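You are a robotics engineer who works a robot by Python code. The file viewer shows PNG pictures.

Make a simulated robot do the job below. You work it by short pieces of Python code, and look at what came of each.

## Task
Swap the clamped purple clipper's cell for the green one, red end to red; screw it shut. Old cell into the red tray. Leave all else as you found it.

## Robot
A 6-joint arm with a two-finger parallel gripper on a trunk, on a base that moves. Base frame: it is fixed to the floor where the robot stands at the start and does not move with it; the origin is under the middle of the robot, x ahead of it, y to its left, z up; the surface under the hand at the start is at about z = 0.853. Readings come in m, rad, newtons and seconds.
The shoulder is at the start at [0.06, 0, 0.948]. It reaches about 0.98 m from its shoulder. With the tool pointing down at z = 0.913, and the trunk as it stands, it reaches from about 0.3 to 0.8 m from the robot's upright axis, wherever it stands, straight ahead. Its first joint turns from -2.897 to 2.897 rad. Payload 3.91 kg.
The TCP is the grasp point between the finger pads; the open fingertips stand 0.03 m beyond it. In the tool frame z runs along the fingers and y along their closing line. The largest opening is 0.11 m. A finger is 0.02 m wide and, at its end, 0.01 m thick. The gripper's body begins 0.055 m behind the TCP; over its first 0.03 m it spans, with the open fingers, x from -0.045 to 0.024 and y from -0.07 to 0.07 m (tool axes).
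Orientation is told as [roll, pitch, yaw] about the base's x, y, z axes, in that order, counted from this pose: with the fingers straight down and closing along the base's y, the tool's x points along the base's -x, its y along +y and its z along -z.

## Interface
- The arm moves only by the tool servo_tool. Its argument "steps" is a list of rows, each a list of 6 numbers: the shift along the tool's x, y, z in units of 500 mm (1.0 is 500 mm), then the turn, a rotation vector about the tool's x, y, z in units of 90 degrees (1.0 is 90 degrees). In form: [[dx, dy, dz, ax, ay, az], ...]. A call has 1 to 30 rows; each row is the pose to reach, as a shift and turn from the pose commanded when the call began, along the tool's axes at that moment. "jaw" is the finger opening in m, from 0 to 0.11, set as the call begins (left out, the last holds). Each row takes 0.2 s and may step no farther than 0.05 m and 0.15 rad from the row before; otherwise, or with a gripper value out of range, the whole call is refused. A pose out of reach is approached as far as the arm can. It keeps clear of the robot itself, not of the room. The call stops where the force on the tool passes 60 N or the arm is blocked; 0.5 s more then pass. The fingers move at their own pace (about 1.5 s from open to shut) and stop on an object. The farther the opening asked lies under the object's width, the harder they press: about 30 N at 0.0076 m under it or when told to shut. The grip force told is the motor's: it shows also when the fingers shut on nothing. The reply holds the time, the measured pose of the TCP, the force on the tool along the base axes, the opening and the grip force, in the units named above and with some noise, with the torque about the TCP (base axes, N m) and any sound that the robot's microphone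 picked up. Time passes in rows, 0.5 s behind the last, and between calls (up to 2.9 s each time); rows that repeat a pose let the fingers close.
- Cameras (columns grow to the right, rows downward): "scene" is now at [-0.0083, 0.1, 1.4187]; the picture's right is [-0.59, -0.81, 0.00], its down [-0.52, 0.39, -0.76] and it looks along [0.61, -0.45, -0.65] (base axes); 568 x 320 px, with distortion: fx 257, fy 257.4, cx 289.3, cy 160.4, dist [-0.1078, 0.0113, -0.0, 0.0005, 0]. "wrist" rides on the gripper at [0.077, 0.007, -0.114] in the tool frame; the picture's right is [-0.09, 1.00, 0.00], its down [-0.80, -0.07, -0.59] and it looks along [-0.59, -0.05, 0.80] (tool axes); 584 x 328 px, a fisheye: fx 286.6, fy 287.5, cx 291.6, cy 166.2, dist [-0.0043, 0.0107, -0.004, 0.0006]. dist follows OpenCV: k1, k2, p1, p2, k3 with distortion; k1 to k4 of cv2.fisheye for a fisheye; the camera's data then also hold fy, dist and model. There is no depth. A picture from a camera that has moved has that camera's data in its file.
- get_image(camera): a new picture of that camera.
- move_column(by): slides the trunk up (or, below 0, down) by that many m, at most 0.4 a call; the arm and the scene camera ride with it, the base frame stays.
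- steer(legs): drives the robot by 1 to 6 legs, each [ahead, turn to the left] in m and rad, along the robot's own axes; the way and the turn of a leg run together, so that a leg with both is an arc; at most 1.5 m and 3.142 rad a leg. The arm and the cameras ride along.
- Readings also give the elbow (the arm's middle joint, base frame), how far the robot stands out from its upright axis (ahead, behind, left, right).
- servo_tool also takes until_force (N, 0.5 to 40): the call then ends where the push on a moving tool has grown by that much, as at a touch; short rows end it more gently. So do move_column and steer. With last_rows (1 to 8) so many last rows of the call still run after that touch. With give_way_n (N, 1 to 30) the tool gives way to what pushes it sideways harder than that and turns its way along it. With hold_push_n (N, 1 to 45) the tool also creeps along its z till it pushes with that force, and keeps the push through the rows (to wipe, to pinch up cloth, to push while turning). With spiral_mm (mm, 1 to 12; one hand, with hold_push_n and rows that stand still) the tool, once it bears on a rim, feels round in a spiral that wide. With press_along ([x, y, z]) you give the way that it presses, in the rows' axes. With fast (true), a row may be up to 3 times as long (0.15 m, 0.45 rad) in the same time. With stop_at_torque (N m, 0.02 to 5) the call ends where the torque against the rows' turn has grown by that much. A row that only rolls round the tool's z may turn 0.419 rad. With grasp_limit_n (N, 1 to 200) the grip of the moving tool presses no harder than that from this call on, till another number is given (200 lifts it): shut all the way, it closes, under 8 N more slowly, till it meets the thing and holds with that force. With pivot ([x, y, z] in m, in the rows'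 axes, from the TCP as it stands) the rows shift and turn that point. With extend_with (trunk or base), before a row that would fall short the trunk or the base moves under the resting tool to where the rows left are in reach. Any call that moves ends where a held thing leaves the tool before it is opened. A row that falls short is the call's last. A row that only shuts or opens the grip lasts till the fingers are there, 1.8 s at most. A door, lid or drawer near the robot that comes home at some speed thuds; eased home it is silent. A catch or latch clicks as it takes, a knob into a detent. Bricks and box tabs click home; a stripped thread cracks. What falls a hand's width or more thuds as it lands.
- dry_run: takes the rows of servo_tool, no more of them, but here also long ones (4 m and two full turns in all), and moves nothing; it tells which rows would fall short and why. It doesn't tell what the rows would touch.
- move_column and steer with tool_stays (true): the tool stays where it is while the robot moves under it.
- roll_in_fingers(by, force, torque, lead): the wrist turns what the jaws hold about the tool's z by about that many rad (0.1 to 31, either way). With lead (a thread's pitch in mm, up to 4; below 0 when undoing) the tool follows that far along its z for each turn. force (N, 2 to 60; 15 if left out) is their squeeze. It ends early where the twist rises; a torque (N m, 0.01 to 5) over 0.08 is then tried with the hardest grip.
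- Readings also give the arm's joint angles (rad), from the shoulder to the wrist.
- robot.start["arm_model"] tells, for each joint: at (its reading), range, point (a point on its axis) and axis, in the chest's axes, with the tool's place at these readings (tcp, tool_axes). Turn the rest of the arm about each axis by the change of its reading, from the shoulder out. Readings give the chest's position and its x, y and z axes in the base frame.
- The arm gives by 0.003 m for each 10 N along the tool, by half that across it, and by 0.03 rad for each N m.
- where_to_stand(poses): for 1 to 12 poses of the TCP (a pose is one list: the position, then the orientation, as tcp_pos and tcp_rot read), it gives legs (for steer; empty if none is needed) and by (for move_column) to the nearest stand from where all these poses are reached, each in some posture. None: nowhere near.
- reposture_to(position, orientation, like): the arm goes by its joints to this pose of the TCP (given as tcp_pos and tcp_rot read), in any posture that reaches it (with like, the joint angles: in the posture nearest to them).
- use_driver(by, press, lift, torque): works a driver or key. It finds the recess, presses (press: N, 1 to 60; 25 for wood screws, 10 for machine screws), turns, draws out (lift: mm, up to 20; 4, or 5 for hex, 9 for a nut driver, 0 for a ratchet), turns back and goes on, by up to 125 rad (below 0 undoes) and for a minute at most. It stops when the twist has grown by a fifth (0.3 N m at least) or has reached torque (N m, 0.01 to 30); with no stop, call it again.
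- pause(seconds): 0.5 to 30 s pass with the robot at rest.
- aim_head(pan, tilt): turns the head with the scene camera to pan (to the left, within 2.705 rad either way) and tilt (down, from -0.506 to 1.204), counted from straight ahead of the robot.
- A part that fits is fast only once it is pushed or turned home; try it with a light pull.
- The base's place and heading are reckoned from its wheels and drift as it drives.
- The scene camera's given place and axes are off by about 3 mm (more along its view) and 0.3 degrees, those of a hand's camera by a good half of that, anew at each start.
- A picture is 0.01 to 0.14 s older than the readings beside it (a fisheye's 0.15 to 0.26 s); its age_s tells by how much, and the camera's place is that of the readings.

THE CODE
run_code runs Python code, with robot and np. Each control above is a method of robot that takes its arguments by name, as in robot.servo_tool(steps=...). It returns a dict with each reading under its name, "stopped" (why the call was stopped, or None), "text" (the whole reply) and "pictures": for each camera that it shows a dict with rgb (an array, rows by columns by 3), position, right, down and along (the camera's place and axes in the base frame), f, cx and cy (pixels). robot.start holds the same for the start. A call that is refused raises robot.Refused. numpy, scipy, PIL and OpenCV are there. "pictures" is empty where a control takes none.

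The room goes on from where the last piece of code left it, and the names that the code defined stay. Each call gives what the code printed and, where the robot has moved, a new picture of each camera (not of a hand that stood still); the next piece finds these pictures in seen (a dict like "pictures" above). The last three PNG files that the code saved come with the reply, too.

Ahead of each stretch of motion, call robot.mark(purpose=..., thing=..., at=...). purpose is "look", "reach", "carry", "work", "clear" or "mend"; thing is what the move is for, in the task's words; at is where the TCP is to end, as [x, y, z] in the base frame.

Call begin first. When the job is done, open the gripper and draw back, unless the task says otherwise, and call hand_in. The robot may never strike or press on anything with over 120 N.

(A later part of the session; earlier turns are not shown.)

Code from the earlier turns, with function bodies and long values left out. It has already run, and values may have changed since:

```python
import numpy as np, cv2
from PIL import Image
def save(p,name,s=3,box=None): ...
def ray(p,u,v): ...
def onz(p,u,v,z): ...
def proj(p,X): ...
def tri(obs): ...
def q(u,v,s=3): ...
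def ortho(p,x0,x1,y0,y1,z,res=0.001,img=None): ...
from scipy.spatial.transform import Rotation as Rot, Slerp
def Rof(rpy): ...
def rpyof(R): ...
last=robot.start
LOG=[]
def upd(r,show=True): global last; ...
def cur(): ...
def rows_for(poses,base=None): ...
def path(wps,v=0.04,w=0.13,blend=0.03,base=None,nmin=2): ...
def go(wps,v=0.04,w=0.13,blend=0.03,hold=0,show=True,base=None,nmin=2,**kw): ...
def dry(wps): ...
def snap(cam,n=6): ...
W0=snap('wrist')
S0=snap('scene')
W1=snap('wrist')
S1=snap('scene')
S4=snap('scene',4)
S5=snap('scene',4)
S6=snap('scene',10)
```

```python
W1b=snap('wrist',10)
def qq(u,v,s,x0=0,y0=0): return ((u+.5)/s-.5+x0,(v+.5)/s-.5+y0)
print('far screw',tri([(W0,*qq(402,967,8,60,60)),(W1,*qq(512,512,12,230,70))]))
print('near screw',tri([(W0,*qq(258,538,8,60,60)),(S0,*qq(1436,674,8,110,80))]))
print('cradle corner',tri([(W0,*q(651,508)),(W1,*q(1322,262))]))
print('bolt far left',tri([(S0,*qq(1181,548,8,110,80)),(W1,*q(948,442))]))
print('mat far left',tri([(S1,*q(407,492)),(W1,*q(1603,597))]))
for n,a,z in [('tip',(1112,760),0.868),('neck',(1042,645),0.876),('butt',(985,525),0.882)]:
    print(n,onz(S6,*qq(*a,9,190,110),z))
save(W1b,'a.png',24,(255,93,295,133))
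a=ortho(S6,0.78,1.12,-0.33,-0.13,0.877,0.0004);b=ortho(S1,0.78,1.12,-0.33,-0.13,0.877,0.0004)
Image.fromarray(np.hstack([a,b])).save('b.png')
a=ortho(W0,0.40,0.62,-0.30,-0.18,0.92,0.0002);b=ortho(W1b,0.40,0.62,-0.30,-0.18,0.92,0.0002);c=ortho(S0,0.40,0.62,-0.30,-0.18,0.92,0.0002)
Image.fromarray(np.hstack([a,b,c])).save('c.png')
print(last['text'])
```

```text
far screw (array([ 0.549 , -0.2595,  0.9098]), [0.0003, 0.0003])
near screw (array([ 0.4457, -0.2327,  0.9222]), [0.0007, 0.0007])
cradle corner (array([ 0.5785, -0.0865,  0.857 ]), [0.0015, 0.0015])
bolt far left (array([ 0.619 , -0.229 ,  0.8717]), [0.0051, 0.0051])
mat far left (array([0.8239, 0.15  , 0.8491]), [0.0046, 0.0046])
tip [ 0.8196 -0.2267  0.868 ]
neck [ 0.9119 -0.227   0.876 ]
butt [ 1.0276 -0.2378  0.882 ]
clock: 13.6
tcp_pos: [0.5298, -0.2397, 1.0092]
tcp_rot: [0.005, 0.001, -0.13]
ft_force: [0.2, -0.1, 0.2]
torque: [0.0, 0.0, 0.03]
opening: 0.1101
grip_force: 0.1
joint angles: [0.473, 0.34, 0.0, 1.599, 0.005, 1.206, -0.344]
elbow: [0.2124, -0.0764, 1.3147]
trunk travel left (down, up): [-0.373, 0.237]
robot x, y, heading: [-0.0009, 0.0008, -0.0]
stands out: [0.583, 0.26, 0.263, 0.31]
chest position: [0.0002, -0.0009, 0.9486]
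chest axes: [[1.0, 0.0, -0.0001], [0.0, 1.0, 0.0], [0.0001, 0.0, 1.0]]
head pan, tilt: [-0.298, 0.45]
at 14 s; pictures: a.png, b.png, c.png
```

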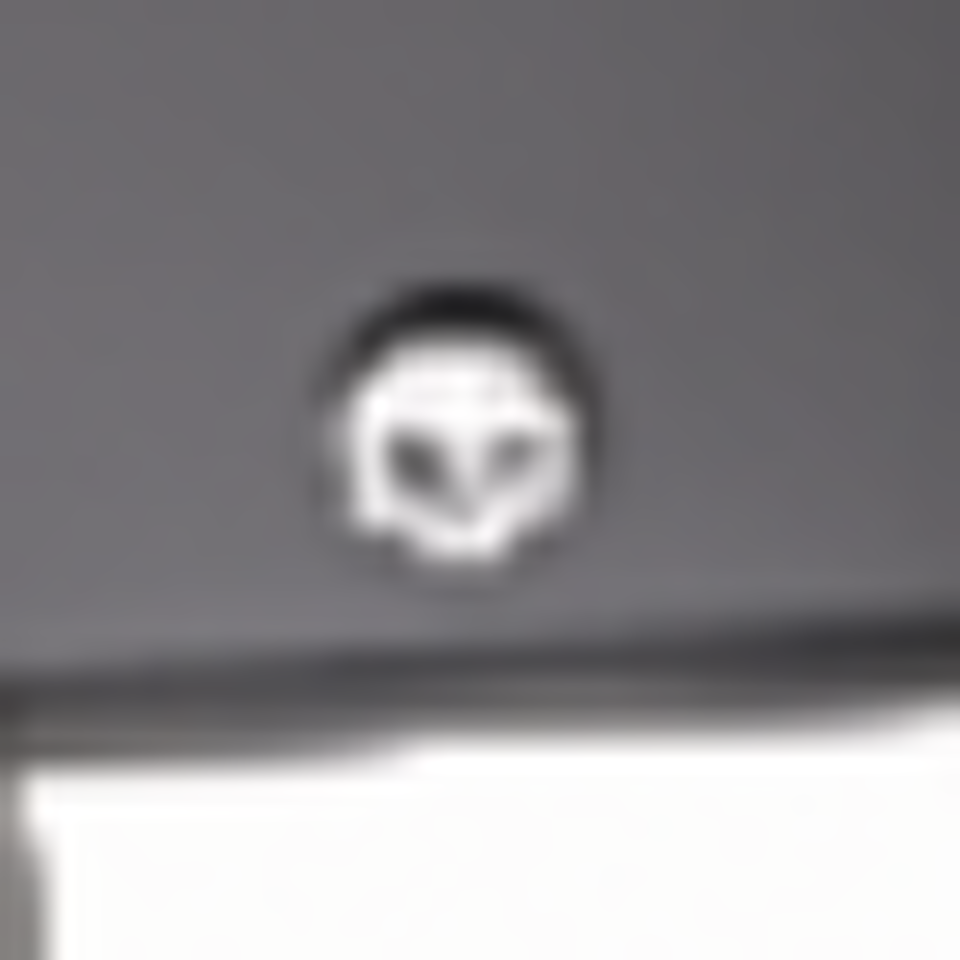

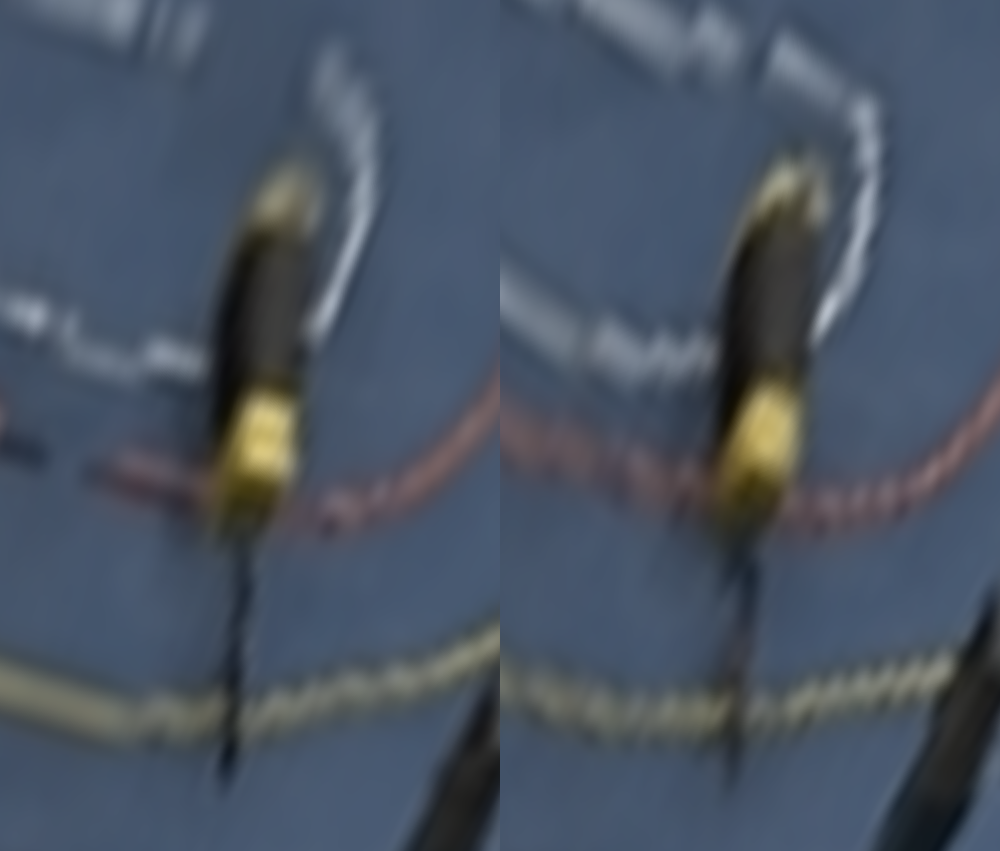

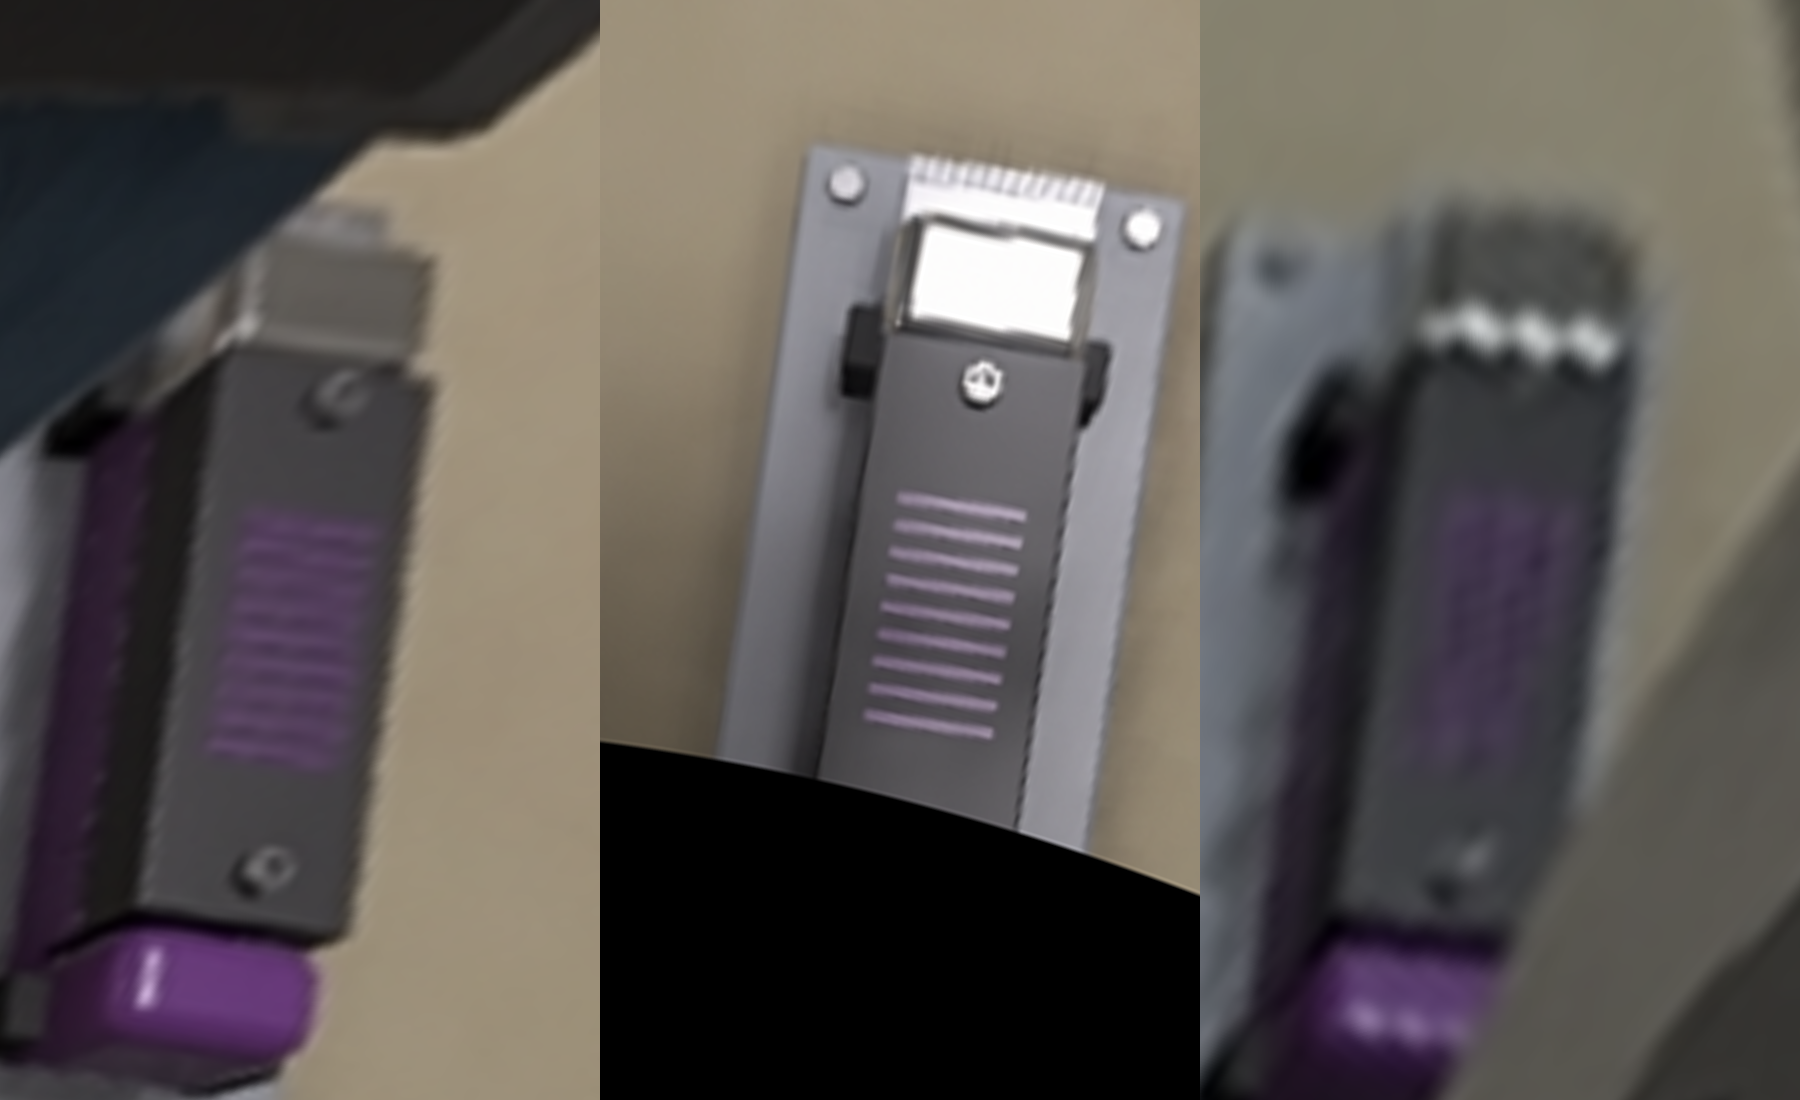

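```python
def toolcam(p,rd):
    R=Rof(rd['tcp_rot']);t=np.array(rd['tcp_pos'])
    c=dict(p);c['position']=R.T@(np.array(p['position'])-t)
    for k in('right','down','along'):c[k]=R.T@np.array(p[k])
    return c
for p,rd in((W0,robot.start),(W1b,last)):
    c=toolcam(p,rd);print([c[k] for k in('position','right','down','along')])
def overlay(p,pts,name,s=6,box=None,lines=(),img=None):
    im=p['rgb'] if img is None else img
    x0,y0=(box[0],box[1]) if box else (0,0)
    if box: im=im[box[1]:box[3],box[0]:box[2]]
    im=cv2.resize(np.ascontiguousarray(im),None,fx=s,fy=s,interpolation=cv2.INTER_CUBIC)
    f=lambda X:((proj(p,X)-[x0,y0]+.5)*s-.5)
    if len(pts):
        for u,v in f(pts): cv2.drawMarker(im,(int(round(u)),int(round(v))),(255,255,0),cv2.MARKER_CROSS,9,1)
    for i,L in enumerate(lines):
        cv2.polylines(im,[np.round(f(L)*16).astype(np.int32)],False,[(0,255,255),(255,255,0),(0,255,0),(255,0,255)][i%4],1,cv2.LINE_AA,4)
    if name: Image.fromarray(im).save(name)
    return im
def bright(p,g=0.55): return (255*(p['f32']/255)**g).astype(np.uint8)
pts=[[x,y,0.03] for x in(-0.01,0,0.01) for y in(-0.055,0.055,-0.065,0.065)]
a=overlay(c,pts,None,10,(140,95,220,185),img=bright(c));b=overlay(c,pts,None,10,(365,85,445,175),img=bright(c))
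Image.fromarray(np.hstack([a,b])).save('a.png')
```

```text
[array([ 0.0789,  0.0055, -0.1142]), array([-0.0888,  0.996 ,  0.0003]), array([-0.8008, -0.0712, -0.5945]), array([-0.5921, -0.053 ,  0.8041])]
[array([ 0.0783,  0.0071, -0.1131]), array([-0.0885,  0.9961, -0.0006]), array([-0.8019, -0.0717, -0.5931]), array([-0.5909, -0.0519,  0.8051])]
at 14 s; pictures: a.png
```

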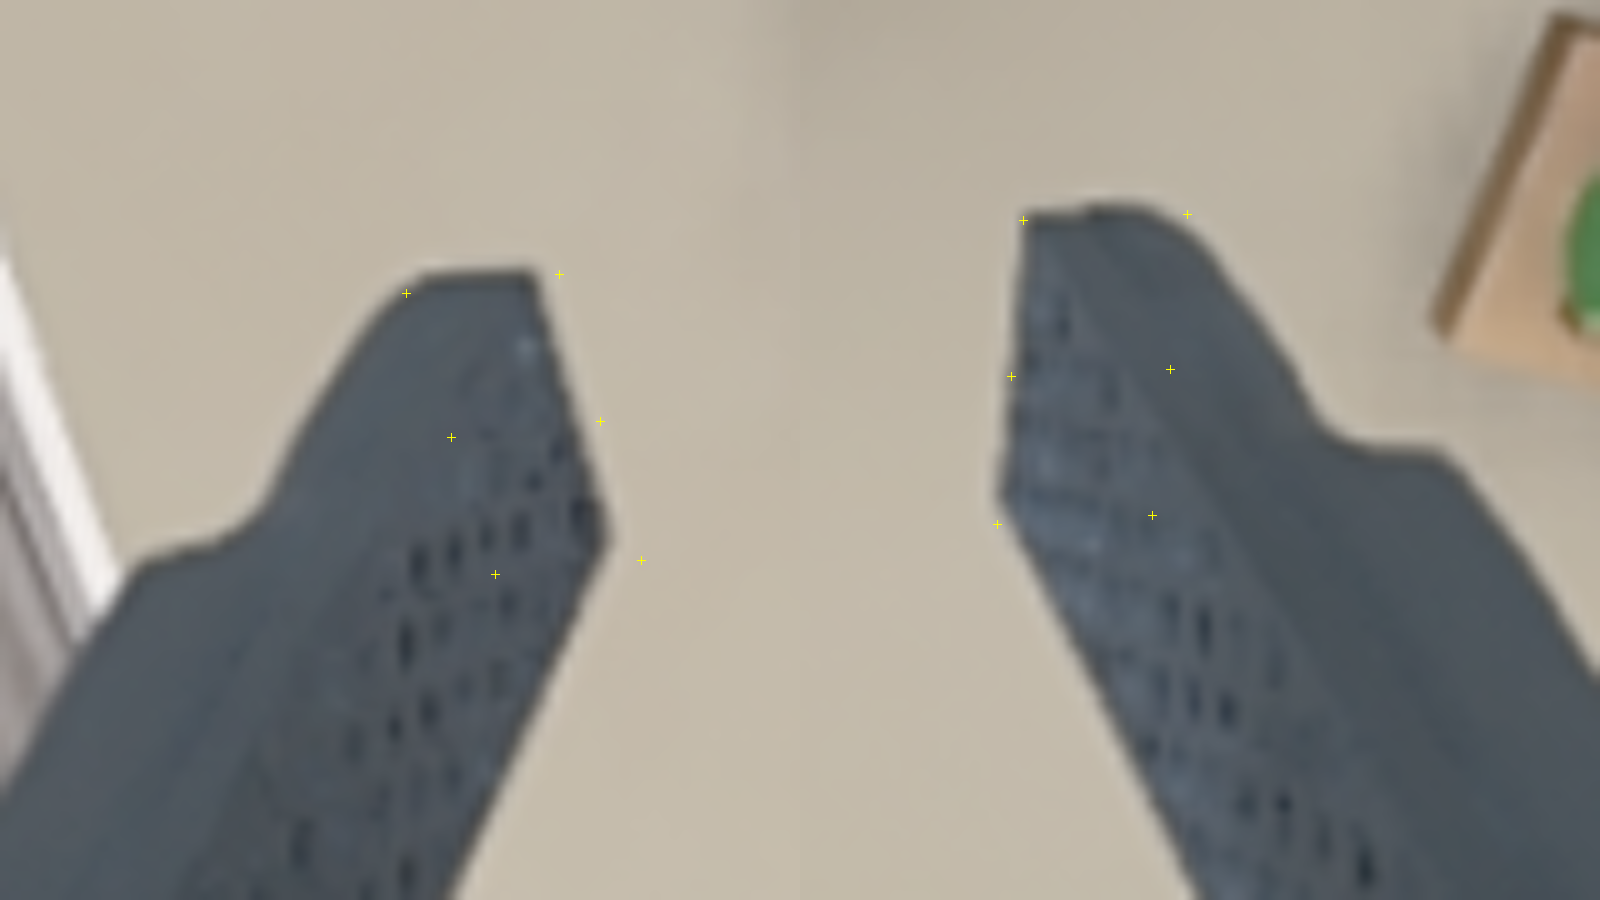

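```python
YAW=-0.13
tgt=[0.545,-0.257,0.962]
robot.mark(purpose='reach',thing="the clipper's far screw",at=tgt)
r=go([(tgt,[0,0,YAW])],v=0.015,jaw=0.02,hold=2)
W2=snap('wrist',8);W2['rd']=last
c=toolcam(W2,last);print([c[k] for k in('position','right','down','along')])
for i in range(3): print(robot.get_image(camera='wrist')['pictures']['wrist']['position'])
save(W2,'a.png',10,(210,50,340,170))
```

```text
clock: 15.2
tcp_pos: [0.5447, -0.2573, 0.9605]
tcp_rot: [-0.001, -0.002, -0.13]
ft_force: [-0.1, 0.1, 0.0]
mean force: [-0.41, 0.23, -0.22]
torque: [0.0, 0.01, 0.01]
opening: 0.02
grip_force: 0.0
joint angles: [0.487, 0.428, 0.0, 1.606, 0.0, 1.105, -0.356]
elbow: [0.2371, -0.0948, 1.2963]
joints allow a turn about the tool's z of: [3.316, -2.618]
trunk travel left (down, up): [-0.373, 0.237]
robot x, y, heading: [-0.0009, 0.0008, -0.0]
stands out: [0.599, 0.26, 0.263, 0.316]
chest position: [0.0002, -0.0009, 0.9486]
chest axes: [[1.0, 0.0, -0.0001], [0.0, 1.0, 0.0], [0.0001, 0.0, 1.0]]
head pan, tilt: [-0.298, 0.45]
[array([ 0.0781,  0.0059, -0.1142]), array([-0.0882,  0.9961,  0.0013]), array([-0.8002, -0.07  , -0.5956]), array([-0.5932, -0.0537,  0.8033])]
[ 0.4678 -0.2412  1.0745]
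[ 0.4678 -0.2412  1.0745]
[ 0.4678 -0.2412  1.0745]
at 15 s; pictures: scene, wrist, a.png
```

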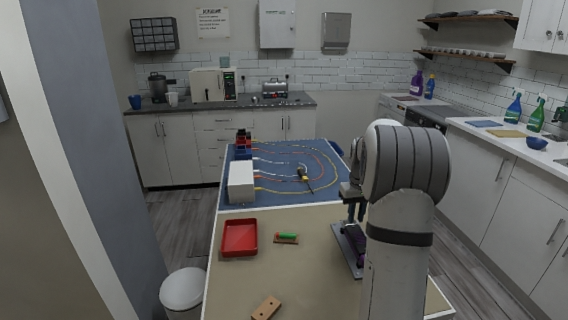

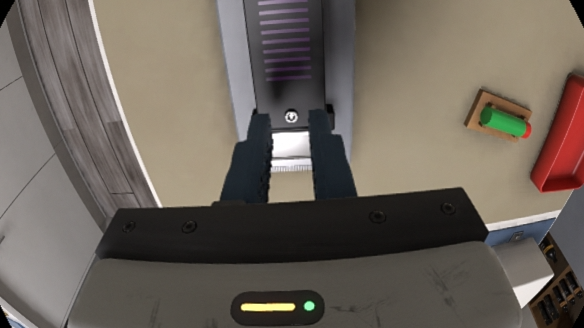

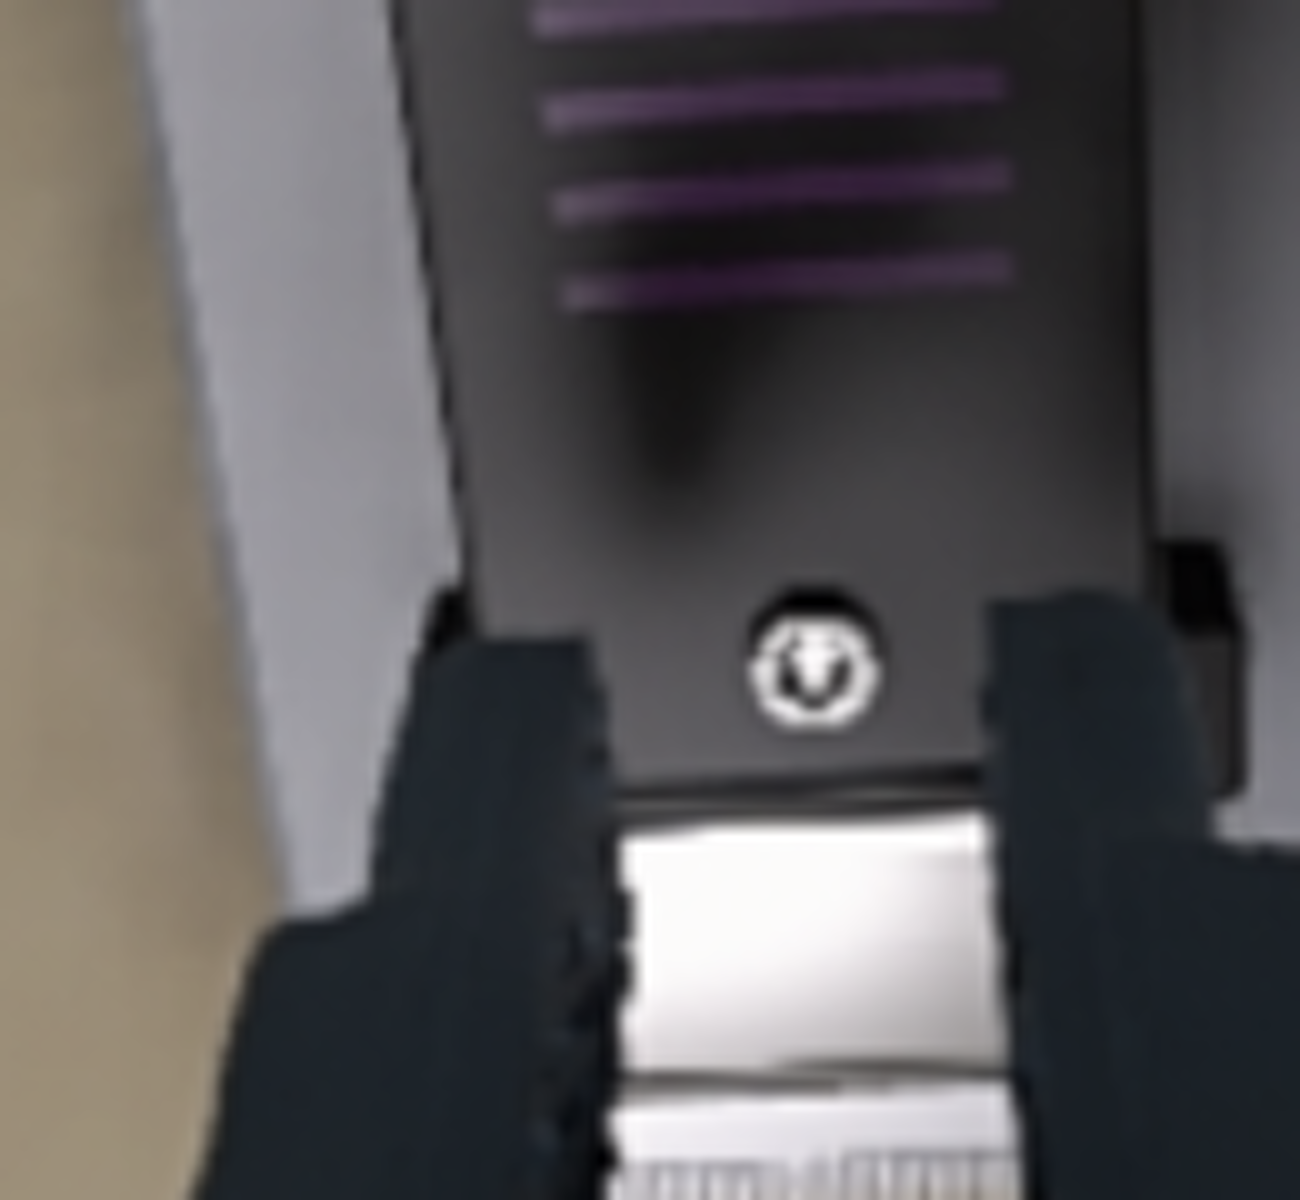

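```python
from scipy.optimize import least_squares
W0['rd']=robot.start;W1['rd']=LOG[0];W1b['rd']=LOG[-2]
CT=[toolcam(p,p['rd']) for p in(W0,W1,W1b,W2)]
def camR(p): return np.stack([p['right'],p['down'],p['along']],1)
def meancam():
    global tC,RC
    tC=np.mean([c['position'] for c in CT],0);RC=Rot.from_matrix([camR(c) for c in CT]).mean().as_matrix()
meancam();print(tC,np.std([c['position'] for c in CT],0))
def corr(p,e):
    c=dict(p);R=camR(p);c['position']=np.array(p['position'])+R@e[:3];R2=R@Rot.from_rotvec(e[3:6]).as_matrix()
    c['right'],c['down'],c['along']=R2.T;return c
def tcam():
    c=dict(W2);c['position']=tC;c['right'],c['down'],c['along']=RC.T;return c
fo=[(1,-0.01,268.35,113.35),(1,0.01,308.35,110.05),(1,-0.055,193.05,121.35),(-1,-0.055,200.75,148.55),(1,0.055,386.85,105.75),(-1,0.055,384.35,134.25)]
so=[(W0,*qq(402,967,8,60,60)),(W1,*qq(512,512,12,230,70)),(W1b,*qq(462,452,24,255,93)),(W2,*qq(814,671,10,210,50))]
def res(x):
    e=x[:6];c=corr(tcam(),e);r=[]
    for s,y,u,v in fo: r+=list((proj(c,[s*x[6],y,0.03])[0]-[u,v])/0.4)
    for p,u,v in so: r+=list((proj(corr(p,e),x[7:10])[0]-[u,v])/0.6)
    return np.r_[r,e[:3]/0.002,e[3:]/0.003,(x[6]-0.01)/0.001]
s=least_squares(res,np.r_[np.zeros(6),0.01,0.546,-0.257,0.914],x_scale=0.001);print(s.x,s.fun.round(1))
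E=s.x[:6]
def toolpose(p):
    R=camR(p)@RC.T;return np.array(p['position'])-R@tC,R
for p in(W0,W1,W1b,W2):
    t,R=toolpose(p);print(t,rpyof(R),p['rd']['tcp_pos'],p['rd']['tcp_rot'])
print(tri([(corr(p,E),u,v) for p,u,v in so]),tri(so))
```

```text
[ 0.0784  0.0064 -0.1136] [0.0003 0.0008 0.0006]
[ 0.0015  0.      0.0032 -0.0003  0.0002  0.0007  0.0093  0.5514 -0.2583
  0.9064] [ 4.  -0.5 -4.4  0.3 -0.4  0.3  0.2 -0.3  0.4 -0.2  0.5  0.4  0.2 -0.4
  0.5 -0.  -2.5  1.   1.5 -0.6  0.8  0.   1.6 -0.1  0.1  0.2 -0.7]
[0.3966 0.0528 1.1061] [-0.0011 -0.0005  0.0008] [0.397, 0.0538, 1.1055] [-0.001, 0.0, 0.001]
[ 0.5298 -0.2392  1.0084] [ 0.0072  0.003  -0.1303] [0.5297, -0.2401, 1.0091] [0.007, 0.002, -0.13]
[ 0.5299 -0.2389  1.0086] [ 0.0061  0.0022 -0.1299] [0.5298, -0.2397, 1.0092] [0.005, 0.001, -0.13]
[ 0.5451 -0.258   0.9612] [-0.0022 -0.0037 -0.1296] [0.5447, -0.2573, 0.9605] [-0.001, -0.002, -0.13]
(array([ 0.5511, -0.258 ,  0.9071]), [0.0002, 0.0004, 0.0012, 0.0008]) (array([ 0.5487, -0.2591,  0.9101]), [0.0003, 0.0004, 0.0012, 0.0008])
at 15 s; pictures: none, as the robot has not moved
```

```python
AM=robot.start['arm_model']
def fk(qj,rd=None):
    R=np.array(AM['tool_axes']).T;t=np.array(AM['tcp'])
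    for i in range(6,-1,-1):
        ax=np.array(AM['axis'][i]);
        if np.linalg.norm(ax)<.5: continue
        Q=Rot.from_rotvec(ax/np.linalg.norm(ax)*(qj[i]-AM['at'][i])).as_matrix();pt=np.array(AM['point'][i])
        t=pt+Q@(t-pt);R=Q@R
    rd=rd or last;C=np.array(rd['chest axes']).T
    return np.array(rd['chest position'])+C@t,C@R
for r in [robot.start]+LOG:
    t,R=fk(r['joint angles'],r);print(r['clock'],r['tcp_pos'],r['tcp_rot'],t,rpyof(R))
print(toolpose(seen['wrist'])[0],seen['wrist']['age_s'])
W2b=snap('wrist',8);print(toolpose(W2b)[0],toolpose(W2)[0],W2b['age_s'])
print(cv2.phaseCorrelate(W2['f32'][0:100,230:340].mean(2),W2b['f32'][0:100,230:340].mean(2)))
def res(x):
    e=x[:6];c=corr(tcam(),e);r=[]
    for s,y,u,v in fo: r+=list((proj(c,[s*x[6],y+np.sign(y)*x[10],0.03])[0]-[u,v])/0.4)
    for p,u,v in so: r+=list((proj(corr(p,e),x[7:10])[0]-[u,v])/1.)
    return np.r_[r,e[:3]/0.002,e[3:]/0.003,(x[6]-0.01)/0.001]
s=least_squares(res,np.r_[np.zeros(6),0.01,0.546,-0.257,0.914,0],x_scale=0.001);print(s.x,s.fun.round(1))
E=s.x[:6]
save(bright(W2b),'a.png',16,(250,95,330,155))
```

```text
0.0 [0.397, 0.0538, 1.1055] [-0.001, 0.0, 0.001] [0.397  0.0531 1.1054] [ 0.     -0.0008  0.0001]
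2.7 [0.5297, -0.2401, 1.0091] [0.007, 0.002, -0.13] [ 0.5302 -0.2399  1.0101] [ 0.0077  0.0028 -0.1314]
4.7 [0.5297, -0.2397, 1.0092] [0.005, 0.001, -0.13] [ 0.5299 -0.2402  1.0104] [ 0.0054  0.0016 -0.1307]
6.1 [0.5298, -0.2397, 1.0092] [0.005, 0.001, -0.13] [ 0.5299 -0.2402  1.0104] [ 0.0054  0.0016 -0.1307]
8.9 [0.5298, -0.2397, 1.0092] [0.005, 0.001, -0.13] [ 0.5299 -0.2402  1.0104] [ 0.0054  0.0016 -0.1307]
10.9 [0.5298, -0.2397, 1.0092] [0.005, 0.001, -0.13] [ 0.5299 -0.2402  1.0104] [ 0.0054  0.0016 -0.1307]
13.6 [0.5298, -0.2397, 1.0092] [0.005, 0.001, -0.13] [ 0.5299 -0.2402  1.0104] [ 0.0054  0.0016 -0.1307]
15.2 [0.5447, -0.2573, 0.9605] [-0.001, -0.002, -0.13] [ 0.5452 -0.2578  0.9605] [-0.0011 -0.0024 -0.1309]
[ 0.5451 -0.258   0.9612] 0.211
[ 0.5451 -0.258   0.9612] [ 0.5451 -0.258   0.9612] 0.211
((-0.01479046631823877, -0.0017326445545506886), 0.9960514591932297)
[ 0.0015  0.0005 -0.0003 -0.0001  0.0007  0.0006  0.0095  0.5497 -0.2579
  0.9095  0.0012] [-0.1 -0.1 -0.2 -0.  -0.1  0.3  0.4 -0.4  0.1 -0.1  0.2  0.4  0.1 -0.2
  0.3 -0.  -1.5  0.6  0.9 -0.4  0.7  0.3 -0.2 -0.   0.2  0.2 -0.5]
at 15 s; pictures: a.png
```

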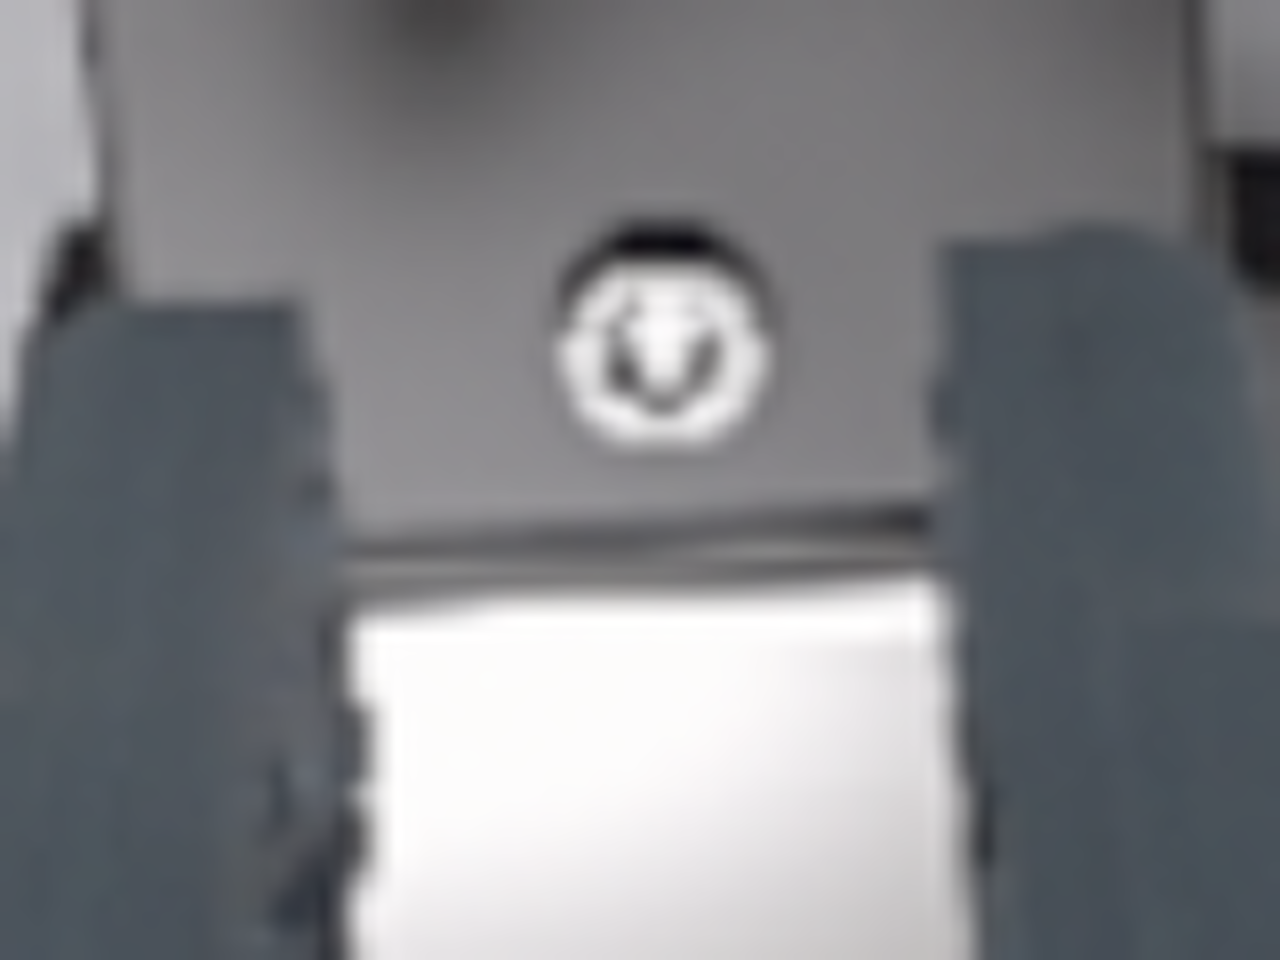

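```python
TC=corr(tcam(),E)
def wc(p,rd=None):
    rd=rd or p.get('rd') or last
    R=Rof(rd['tcp_rot']);t=np.array(rd['tcp_pos']);c=dict(p);c['rd']=rd
    c['given']=corr({k:p[k] for k in p if k not in('rgb','f32')},E)
    c['position']=t+R@TC['position']
    for k in('right','down','along'):c[k]=R@TC[k]
    return c
def wsnap(n=6): return wc(snap('wrist',n),last)
X=onz(wc(W2),*qq(662,354,16,250,95),0.9095);print(X)
print(tri([(wc(p),u,v) for p,u,v in so]))
tgt=[X[0],X[1],0.930]
robot.mark(purpose='reach',thing="the clipper's far screw",at=[X[0],X[1],0.935])
r=go([([X[0],X[1],0.946],[0,0,YAW]),(tgt,[0,0,YAW])],v=0.0025,blend=0.003,until_force=2)
W3=wsnap();
overlay(W3,[np.array(last['tcp_pos'])+Rof(last['tcp_rot'])@[0,0,z] for z in(0.025,0.03)],'a.png',16,(250,95,330,155),img=bright(W3))
print(toolpose(snap('wrist',1))[0])
```

```text
[ 0.5491 -0.2577  0.9095]
(array([ 0.5506, -0.2583,  0.9079]), [0.0005, 0.0011, 0.0005, 0.0008])
clock: 18.8
tcp_pos: [0.5489, -0.257, 0.9323]
tcp_rot: [-0.001, -0.002, -0.13]
ft_force: [-0.8, -0.3, 1.1]
torque: [0.02, 0.01, 0.0]
opening: 0.02
grip_force: 0.1
joint angles: [0.485, 0.463, 0.0, 1.63, 0.0, 1.045, -0.354]
elbow: [0.2463, -0.0983, 1.2913]
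joints allow a turn about the tool's z of: [3.316, -2.618]
trunk travel left (down, up): [-0.373, 0.237]
robot x, y, heading: [-0.0009, 0.0008, -0.0]
stands out: [0.604, 0.26, 0.263, 0.316]
chest position: [0.0002, -0.0009, 0.9486]
chest axes: [[1.0, 0.0, -0.0001], [0.0, 1.0, 0.0], [0.0001, 0.0, 1.0]]
head pan, tilt: [-0.298, 0.45]
stopped in row 15: the force on the tool changed by as much as was asked; the commanded pose now lies on the row's line, as far along as the tool got
[ 0.5499 -0.257   0.9329]
at 19 s; pictures: scene, wrist, a.png
```

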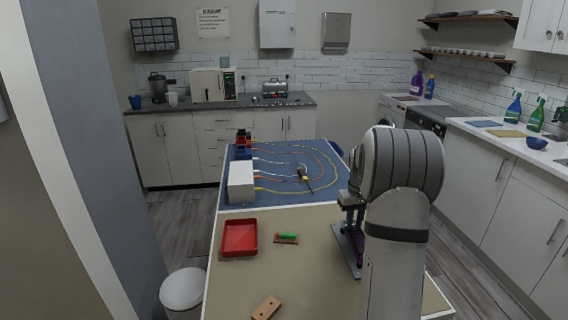

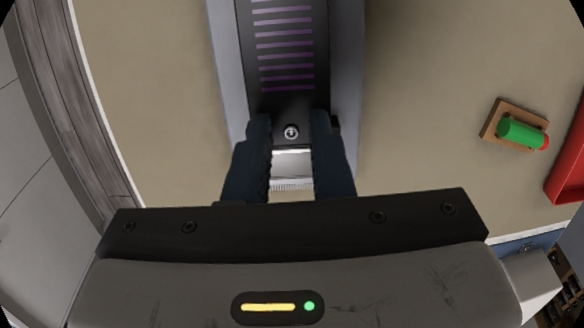

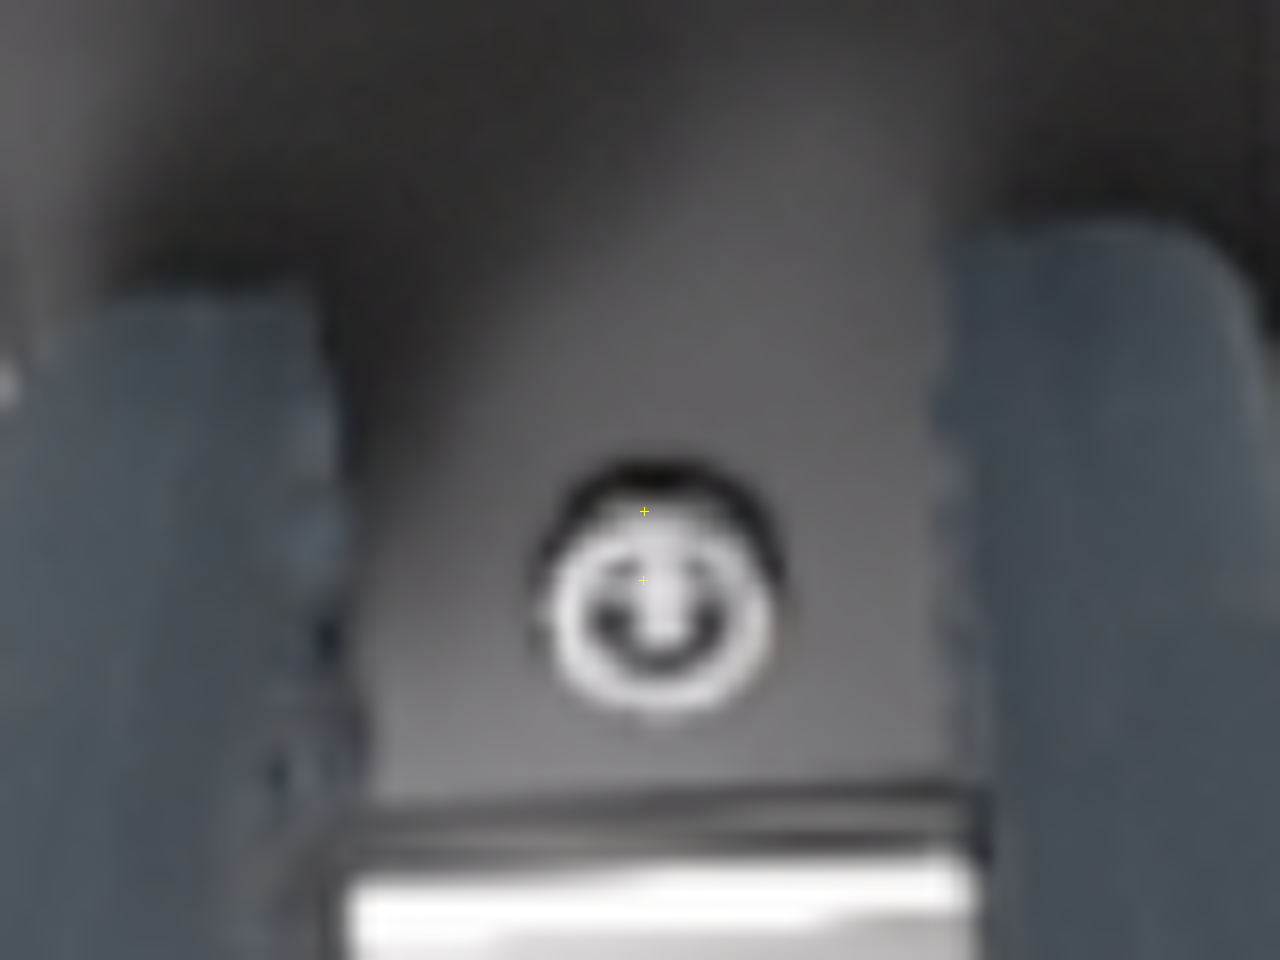

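```python
def intool(u,v,z):
    o,d=ray(TC,u,v);return o+d*(z-o[2])/d[2]
d=intool(*qq(661,615,16,250,95),0.0255);print(d)
p,R=cur();X=p+R@d;print(X)
FAR=X.copy()
tgt=[X[0],X[1],0.9331]
robot.mark(purpose='reach',thing="the clipper's far screw",at=tgt)
r=go([(tgt,[0,0,YAW])],jaw=0.0,hold=3)
W4=wsnap();
def axpts(zs=(0.025,0.03)): 
    p,R=cur();return [p+R@[0,0,z] for z in zs]
overlay(W4,axpts(),'a.png',16,(250,95,330,155),img=bright(W4))
```

```text
[-0.0017  0.0005  0.0255]
[ 0.5507 -0.2568  0.9068]
clock: 19.8
tcp_pos: [0.5514, -0.2575, 0.9329]
tcp_rot: [0.0, 0.009, -0.131]
ft_force: [-4.0, 0.4, 0.8]
mean force: [-3.24, -0.16, 0.5]
torque: [0.02, 0.08, 0.01]
opening: 0.0078
grip_force: 30.0
joint angles: [0.482, 0.471, 0.0, 1.614, -0.003, 1.063, -0.349]
elbow: [0.2495, -0.0993, 1.2885]
joints allow a turn about the tool's z of: [3.316, -2.618]
trunk travel left (down, up): [-0.373, 0.237]
robot x, y, heading: [-0.0009, 0.0008, -0.0]
stands out: [0.608, 0.26, 0.263, 0.316]
chest position: [-0.0, -0.0009, 0.9486]
chest axes: [[1.0, 0.0, 0.0001], [0.0, 1.0, 0.0], [-0.0001, 0.0, 1.0]]
head pan, tilt: [-0.298, 0.45]
at 20 s; pictures: scene, wrist, a.png
```

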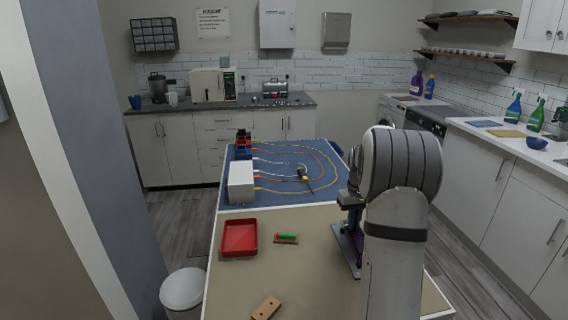

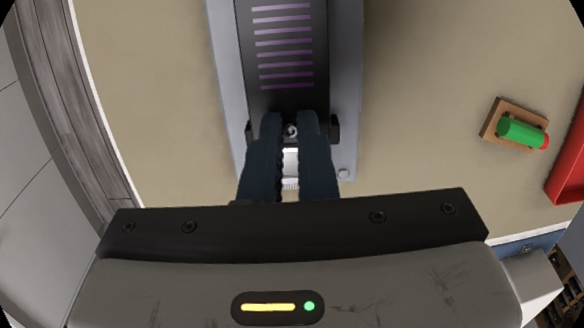

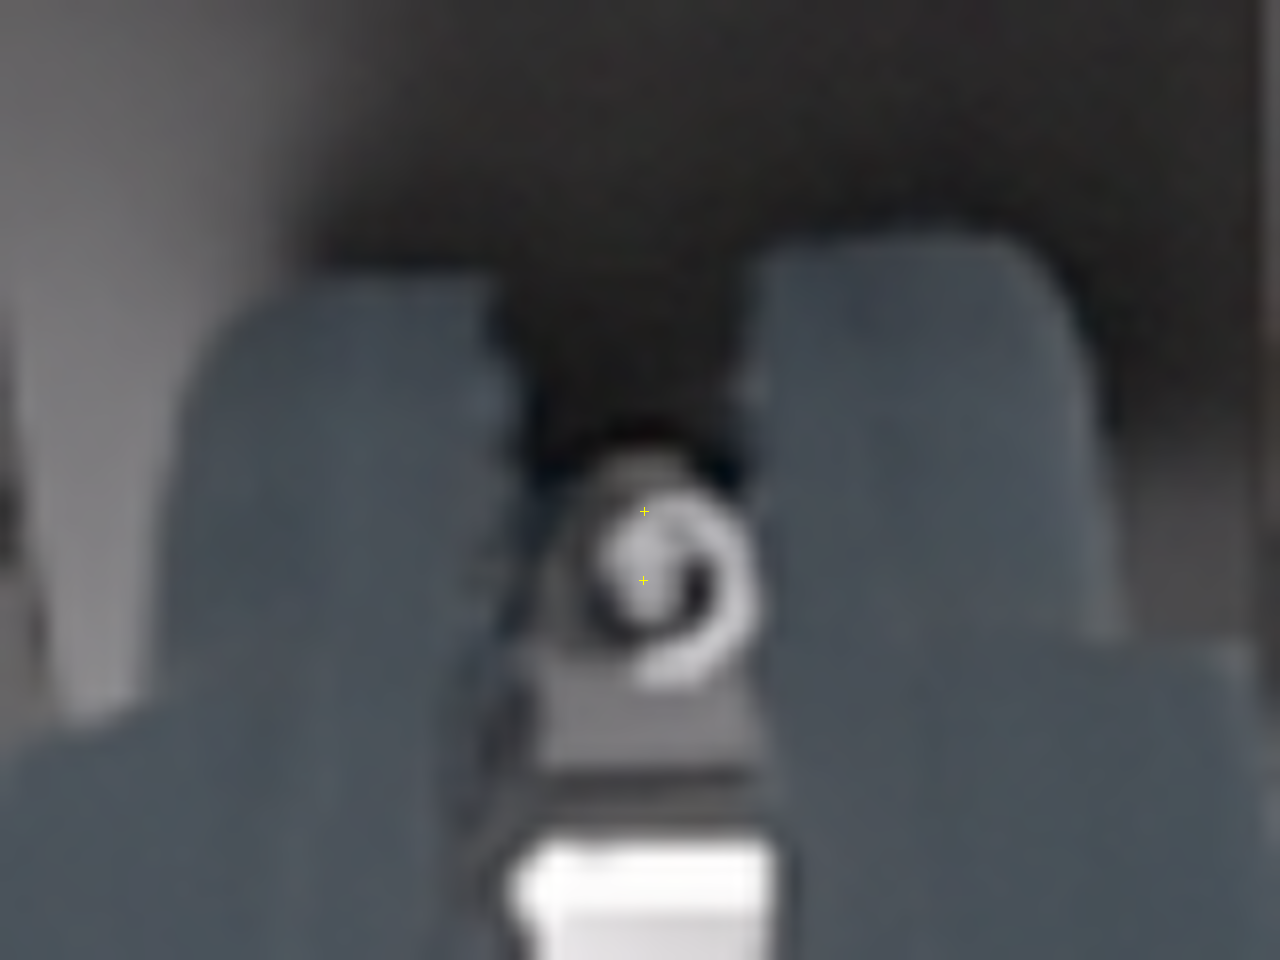

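```python
def rel(rows,show=True,**kw):
    return upd(robot.servo_tool(steps=[[r[0]/0.5,r[1]/0.5,r[2]/0.5]+[x/(np.pi/2) for x in r[3:]] for r in rows],**kw),show)
def brief(r=None):
    r=r or last
    print({k:r[k] for k in('clock','tcp_pos','tcp_rot','ft_force','mean force','torque','opening','grip_force','stopped') if k in r},[l for l in r['text'].split('\n') if any(w in l for w in('sound','heard','click','thud','crack'))])
robot.mark(purpose='work',thing="the clipper's far screw",at=last['tcp_pos'])
r=rel([[0.0004,0,0,0,0,-0.1],[0.0007,0,0,0,0,-0.2],[0.0007,0,0,0,0,-0.3]]);
W5=wsnap()
overlay(W5,axpts(),'a.png',16,(250,95,330,155),img=bright(W5))
```

```text
clock: 21.3
tcp_pos: [0.5515, -0.2578, 0.9329]
tcp_rot: [0.0, 0.008, 0.168]
ft_force: [-1.3, 0.7, -5.3]
torque: [-0.02, 0.03, 0.0]
opening: 0.0078
grip_force: 30.0
joint angles: [0.482, 0.469, 0.0, 1.618, -0.007, 1.061, -0.648]
elbow: [0.2476, -0.0961, 1.2874]
joints allow a turn about the tool's z of: [3.665, -2.269]
trunk travel left (down, up): [-0.373, 0.237]
robot x, y, heading: [-0.0009, 0.0008, -0.0]
stands out: [0.608, 0.26, 0.263, 0.317]
chest position: [0.0006, -0.0001, 0.9472]
chest axes: [[1.0, 0.0, -0.0007], [0.0, 1.0, 0.0003], [0.0007, -0.0003, 1.0]]
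head pan, tilt: [-0.298, 0.45]
at 21 s; pictures: scene, wrist, a.png
```

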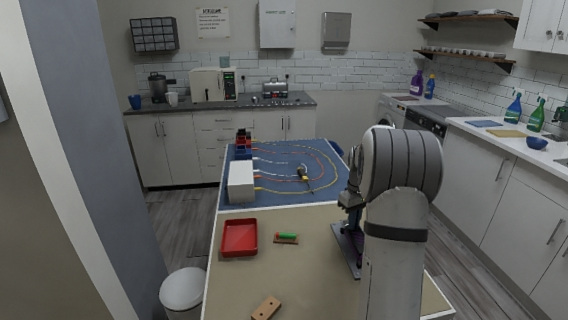

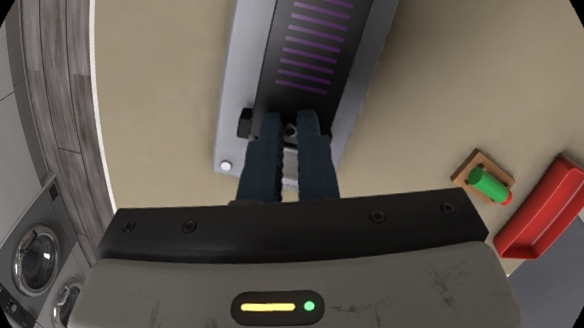

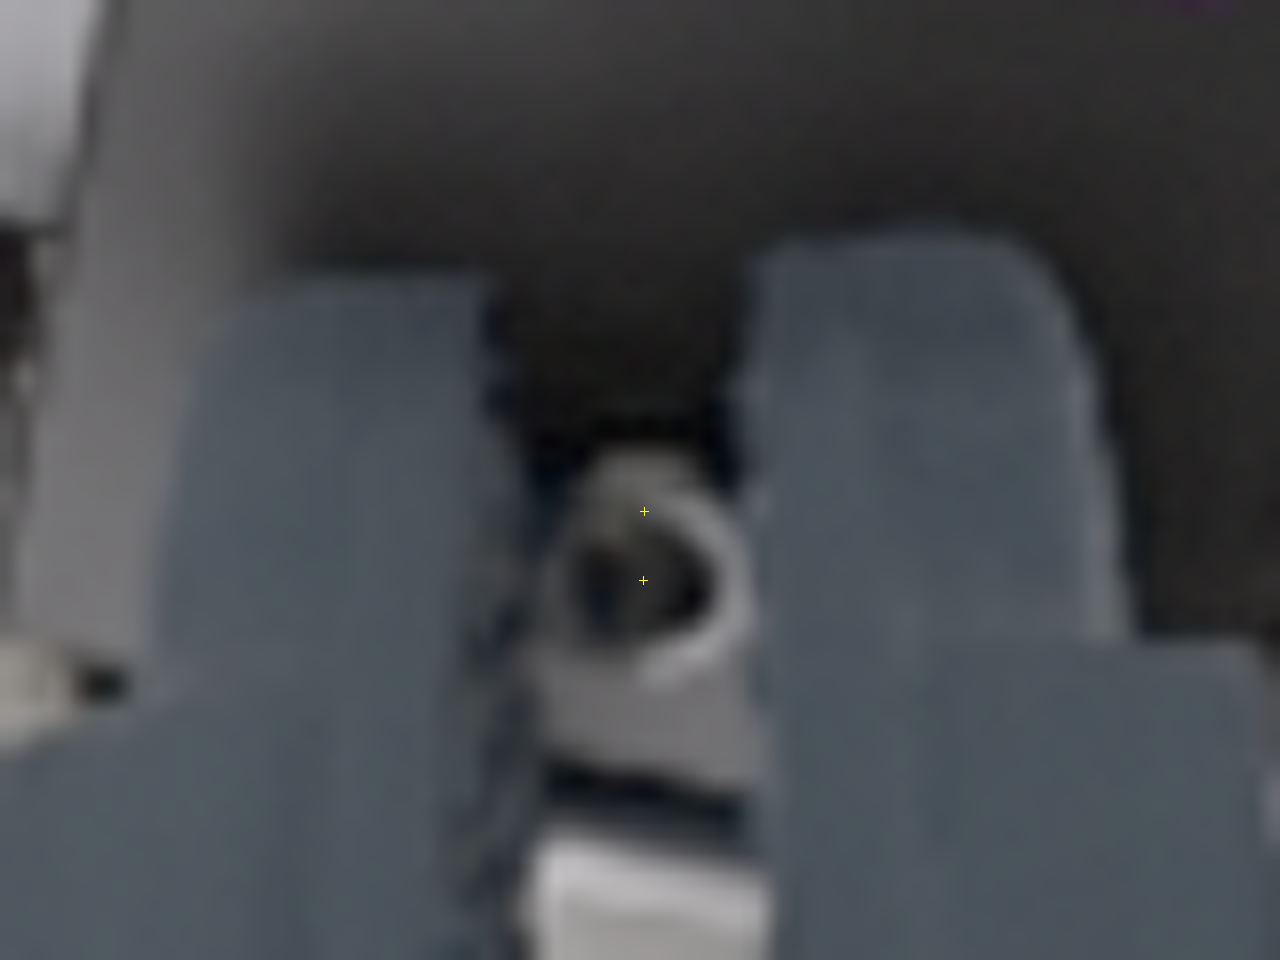

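```python
r=rel([[0,0,0.0005,0,0,-0.15*(i+1)] for i in range(6)],stop_at_torque=0.08);
W5=wsnap()
overlay(W5,axpts(),'a.png',16,(250,95,330,155),img=bright(W5))
```

```text
clock: 23.0
tcp_pos: [0.5512, -0.2582, 0.932]
tcp_rot: [0.001, 0.005, 1.074]
ft_force: [2.3, -1.0, -1.0]
torque: [-0.04, -0.14, 0.02]
opening: 0.0078
grip_force: 30.3
joint angles: [0.483, 0.466, 0.0, 1.621, -0.005, 1.052, -1.555]
elbow: [0.2477, -0.1003, 1.2883]
joints allow a turn about the tool's z of: [4.538, -1.396]
trunk travel left (down, up): [-0.373, 0.237]
robot x, y, heading: [-0.0009, 0.0008, -0.0]
stands out: [0.612, 0.26, 0.263, 0.349]
chest position: [0.0008, -0.0002, 0.9473]
chest axes: [[1.0, 0.0, -0.0009], [0.0, 1.0, 0.0003], [0.0009, -0.0003, 1.0]]
head pan, tilt: [-0.298, 0.45]
at 23 s; pictures: scene, wrist, a.png
```

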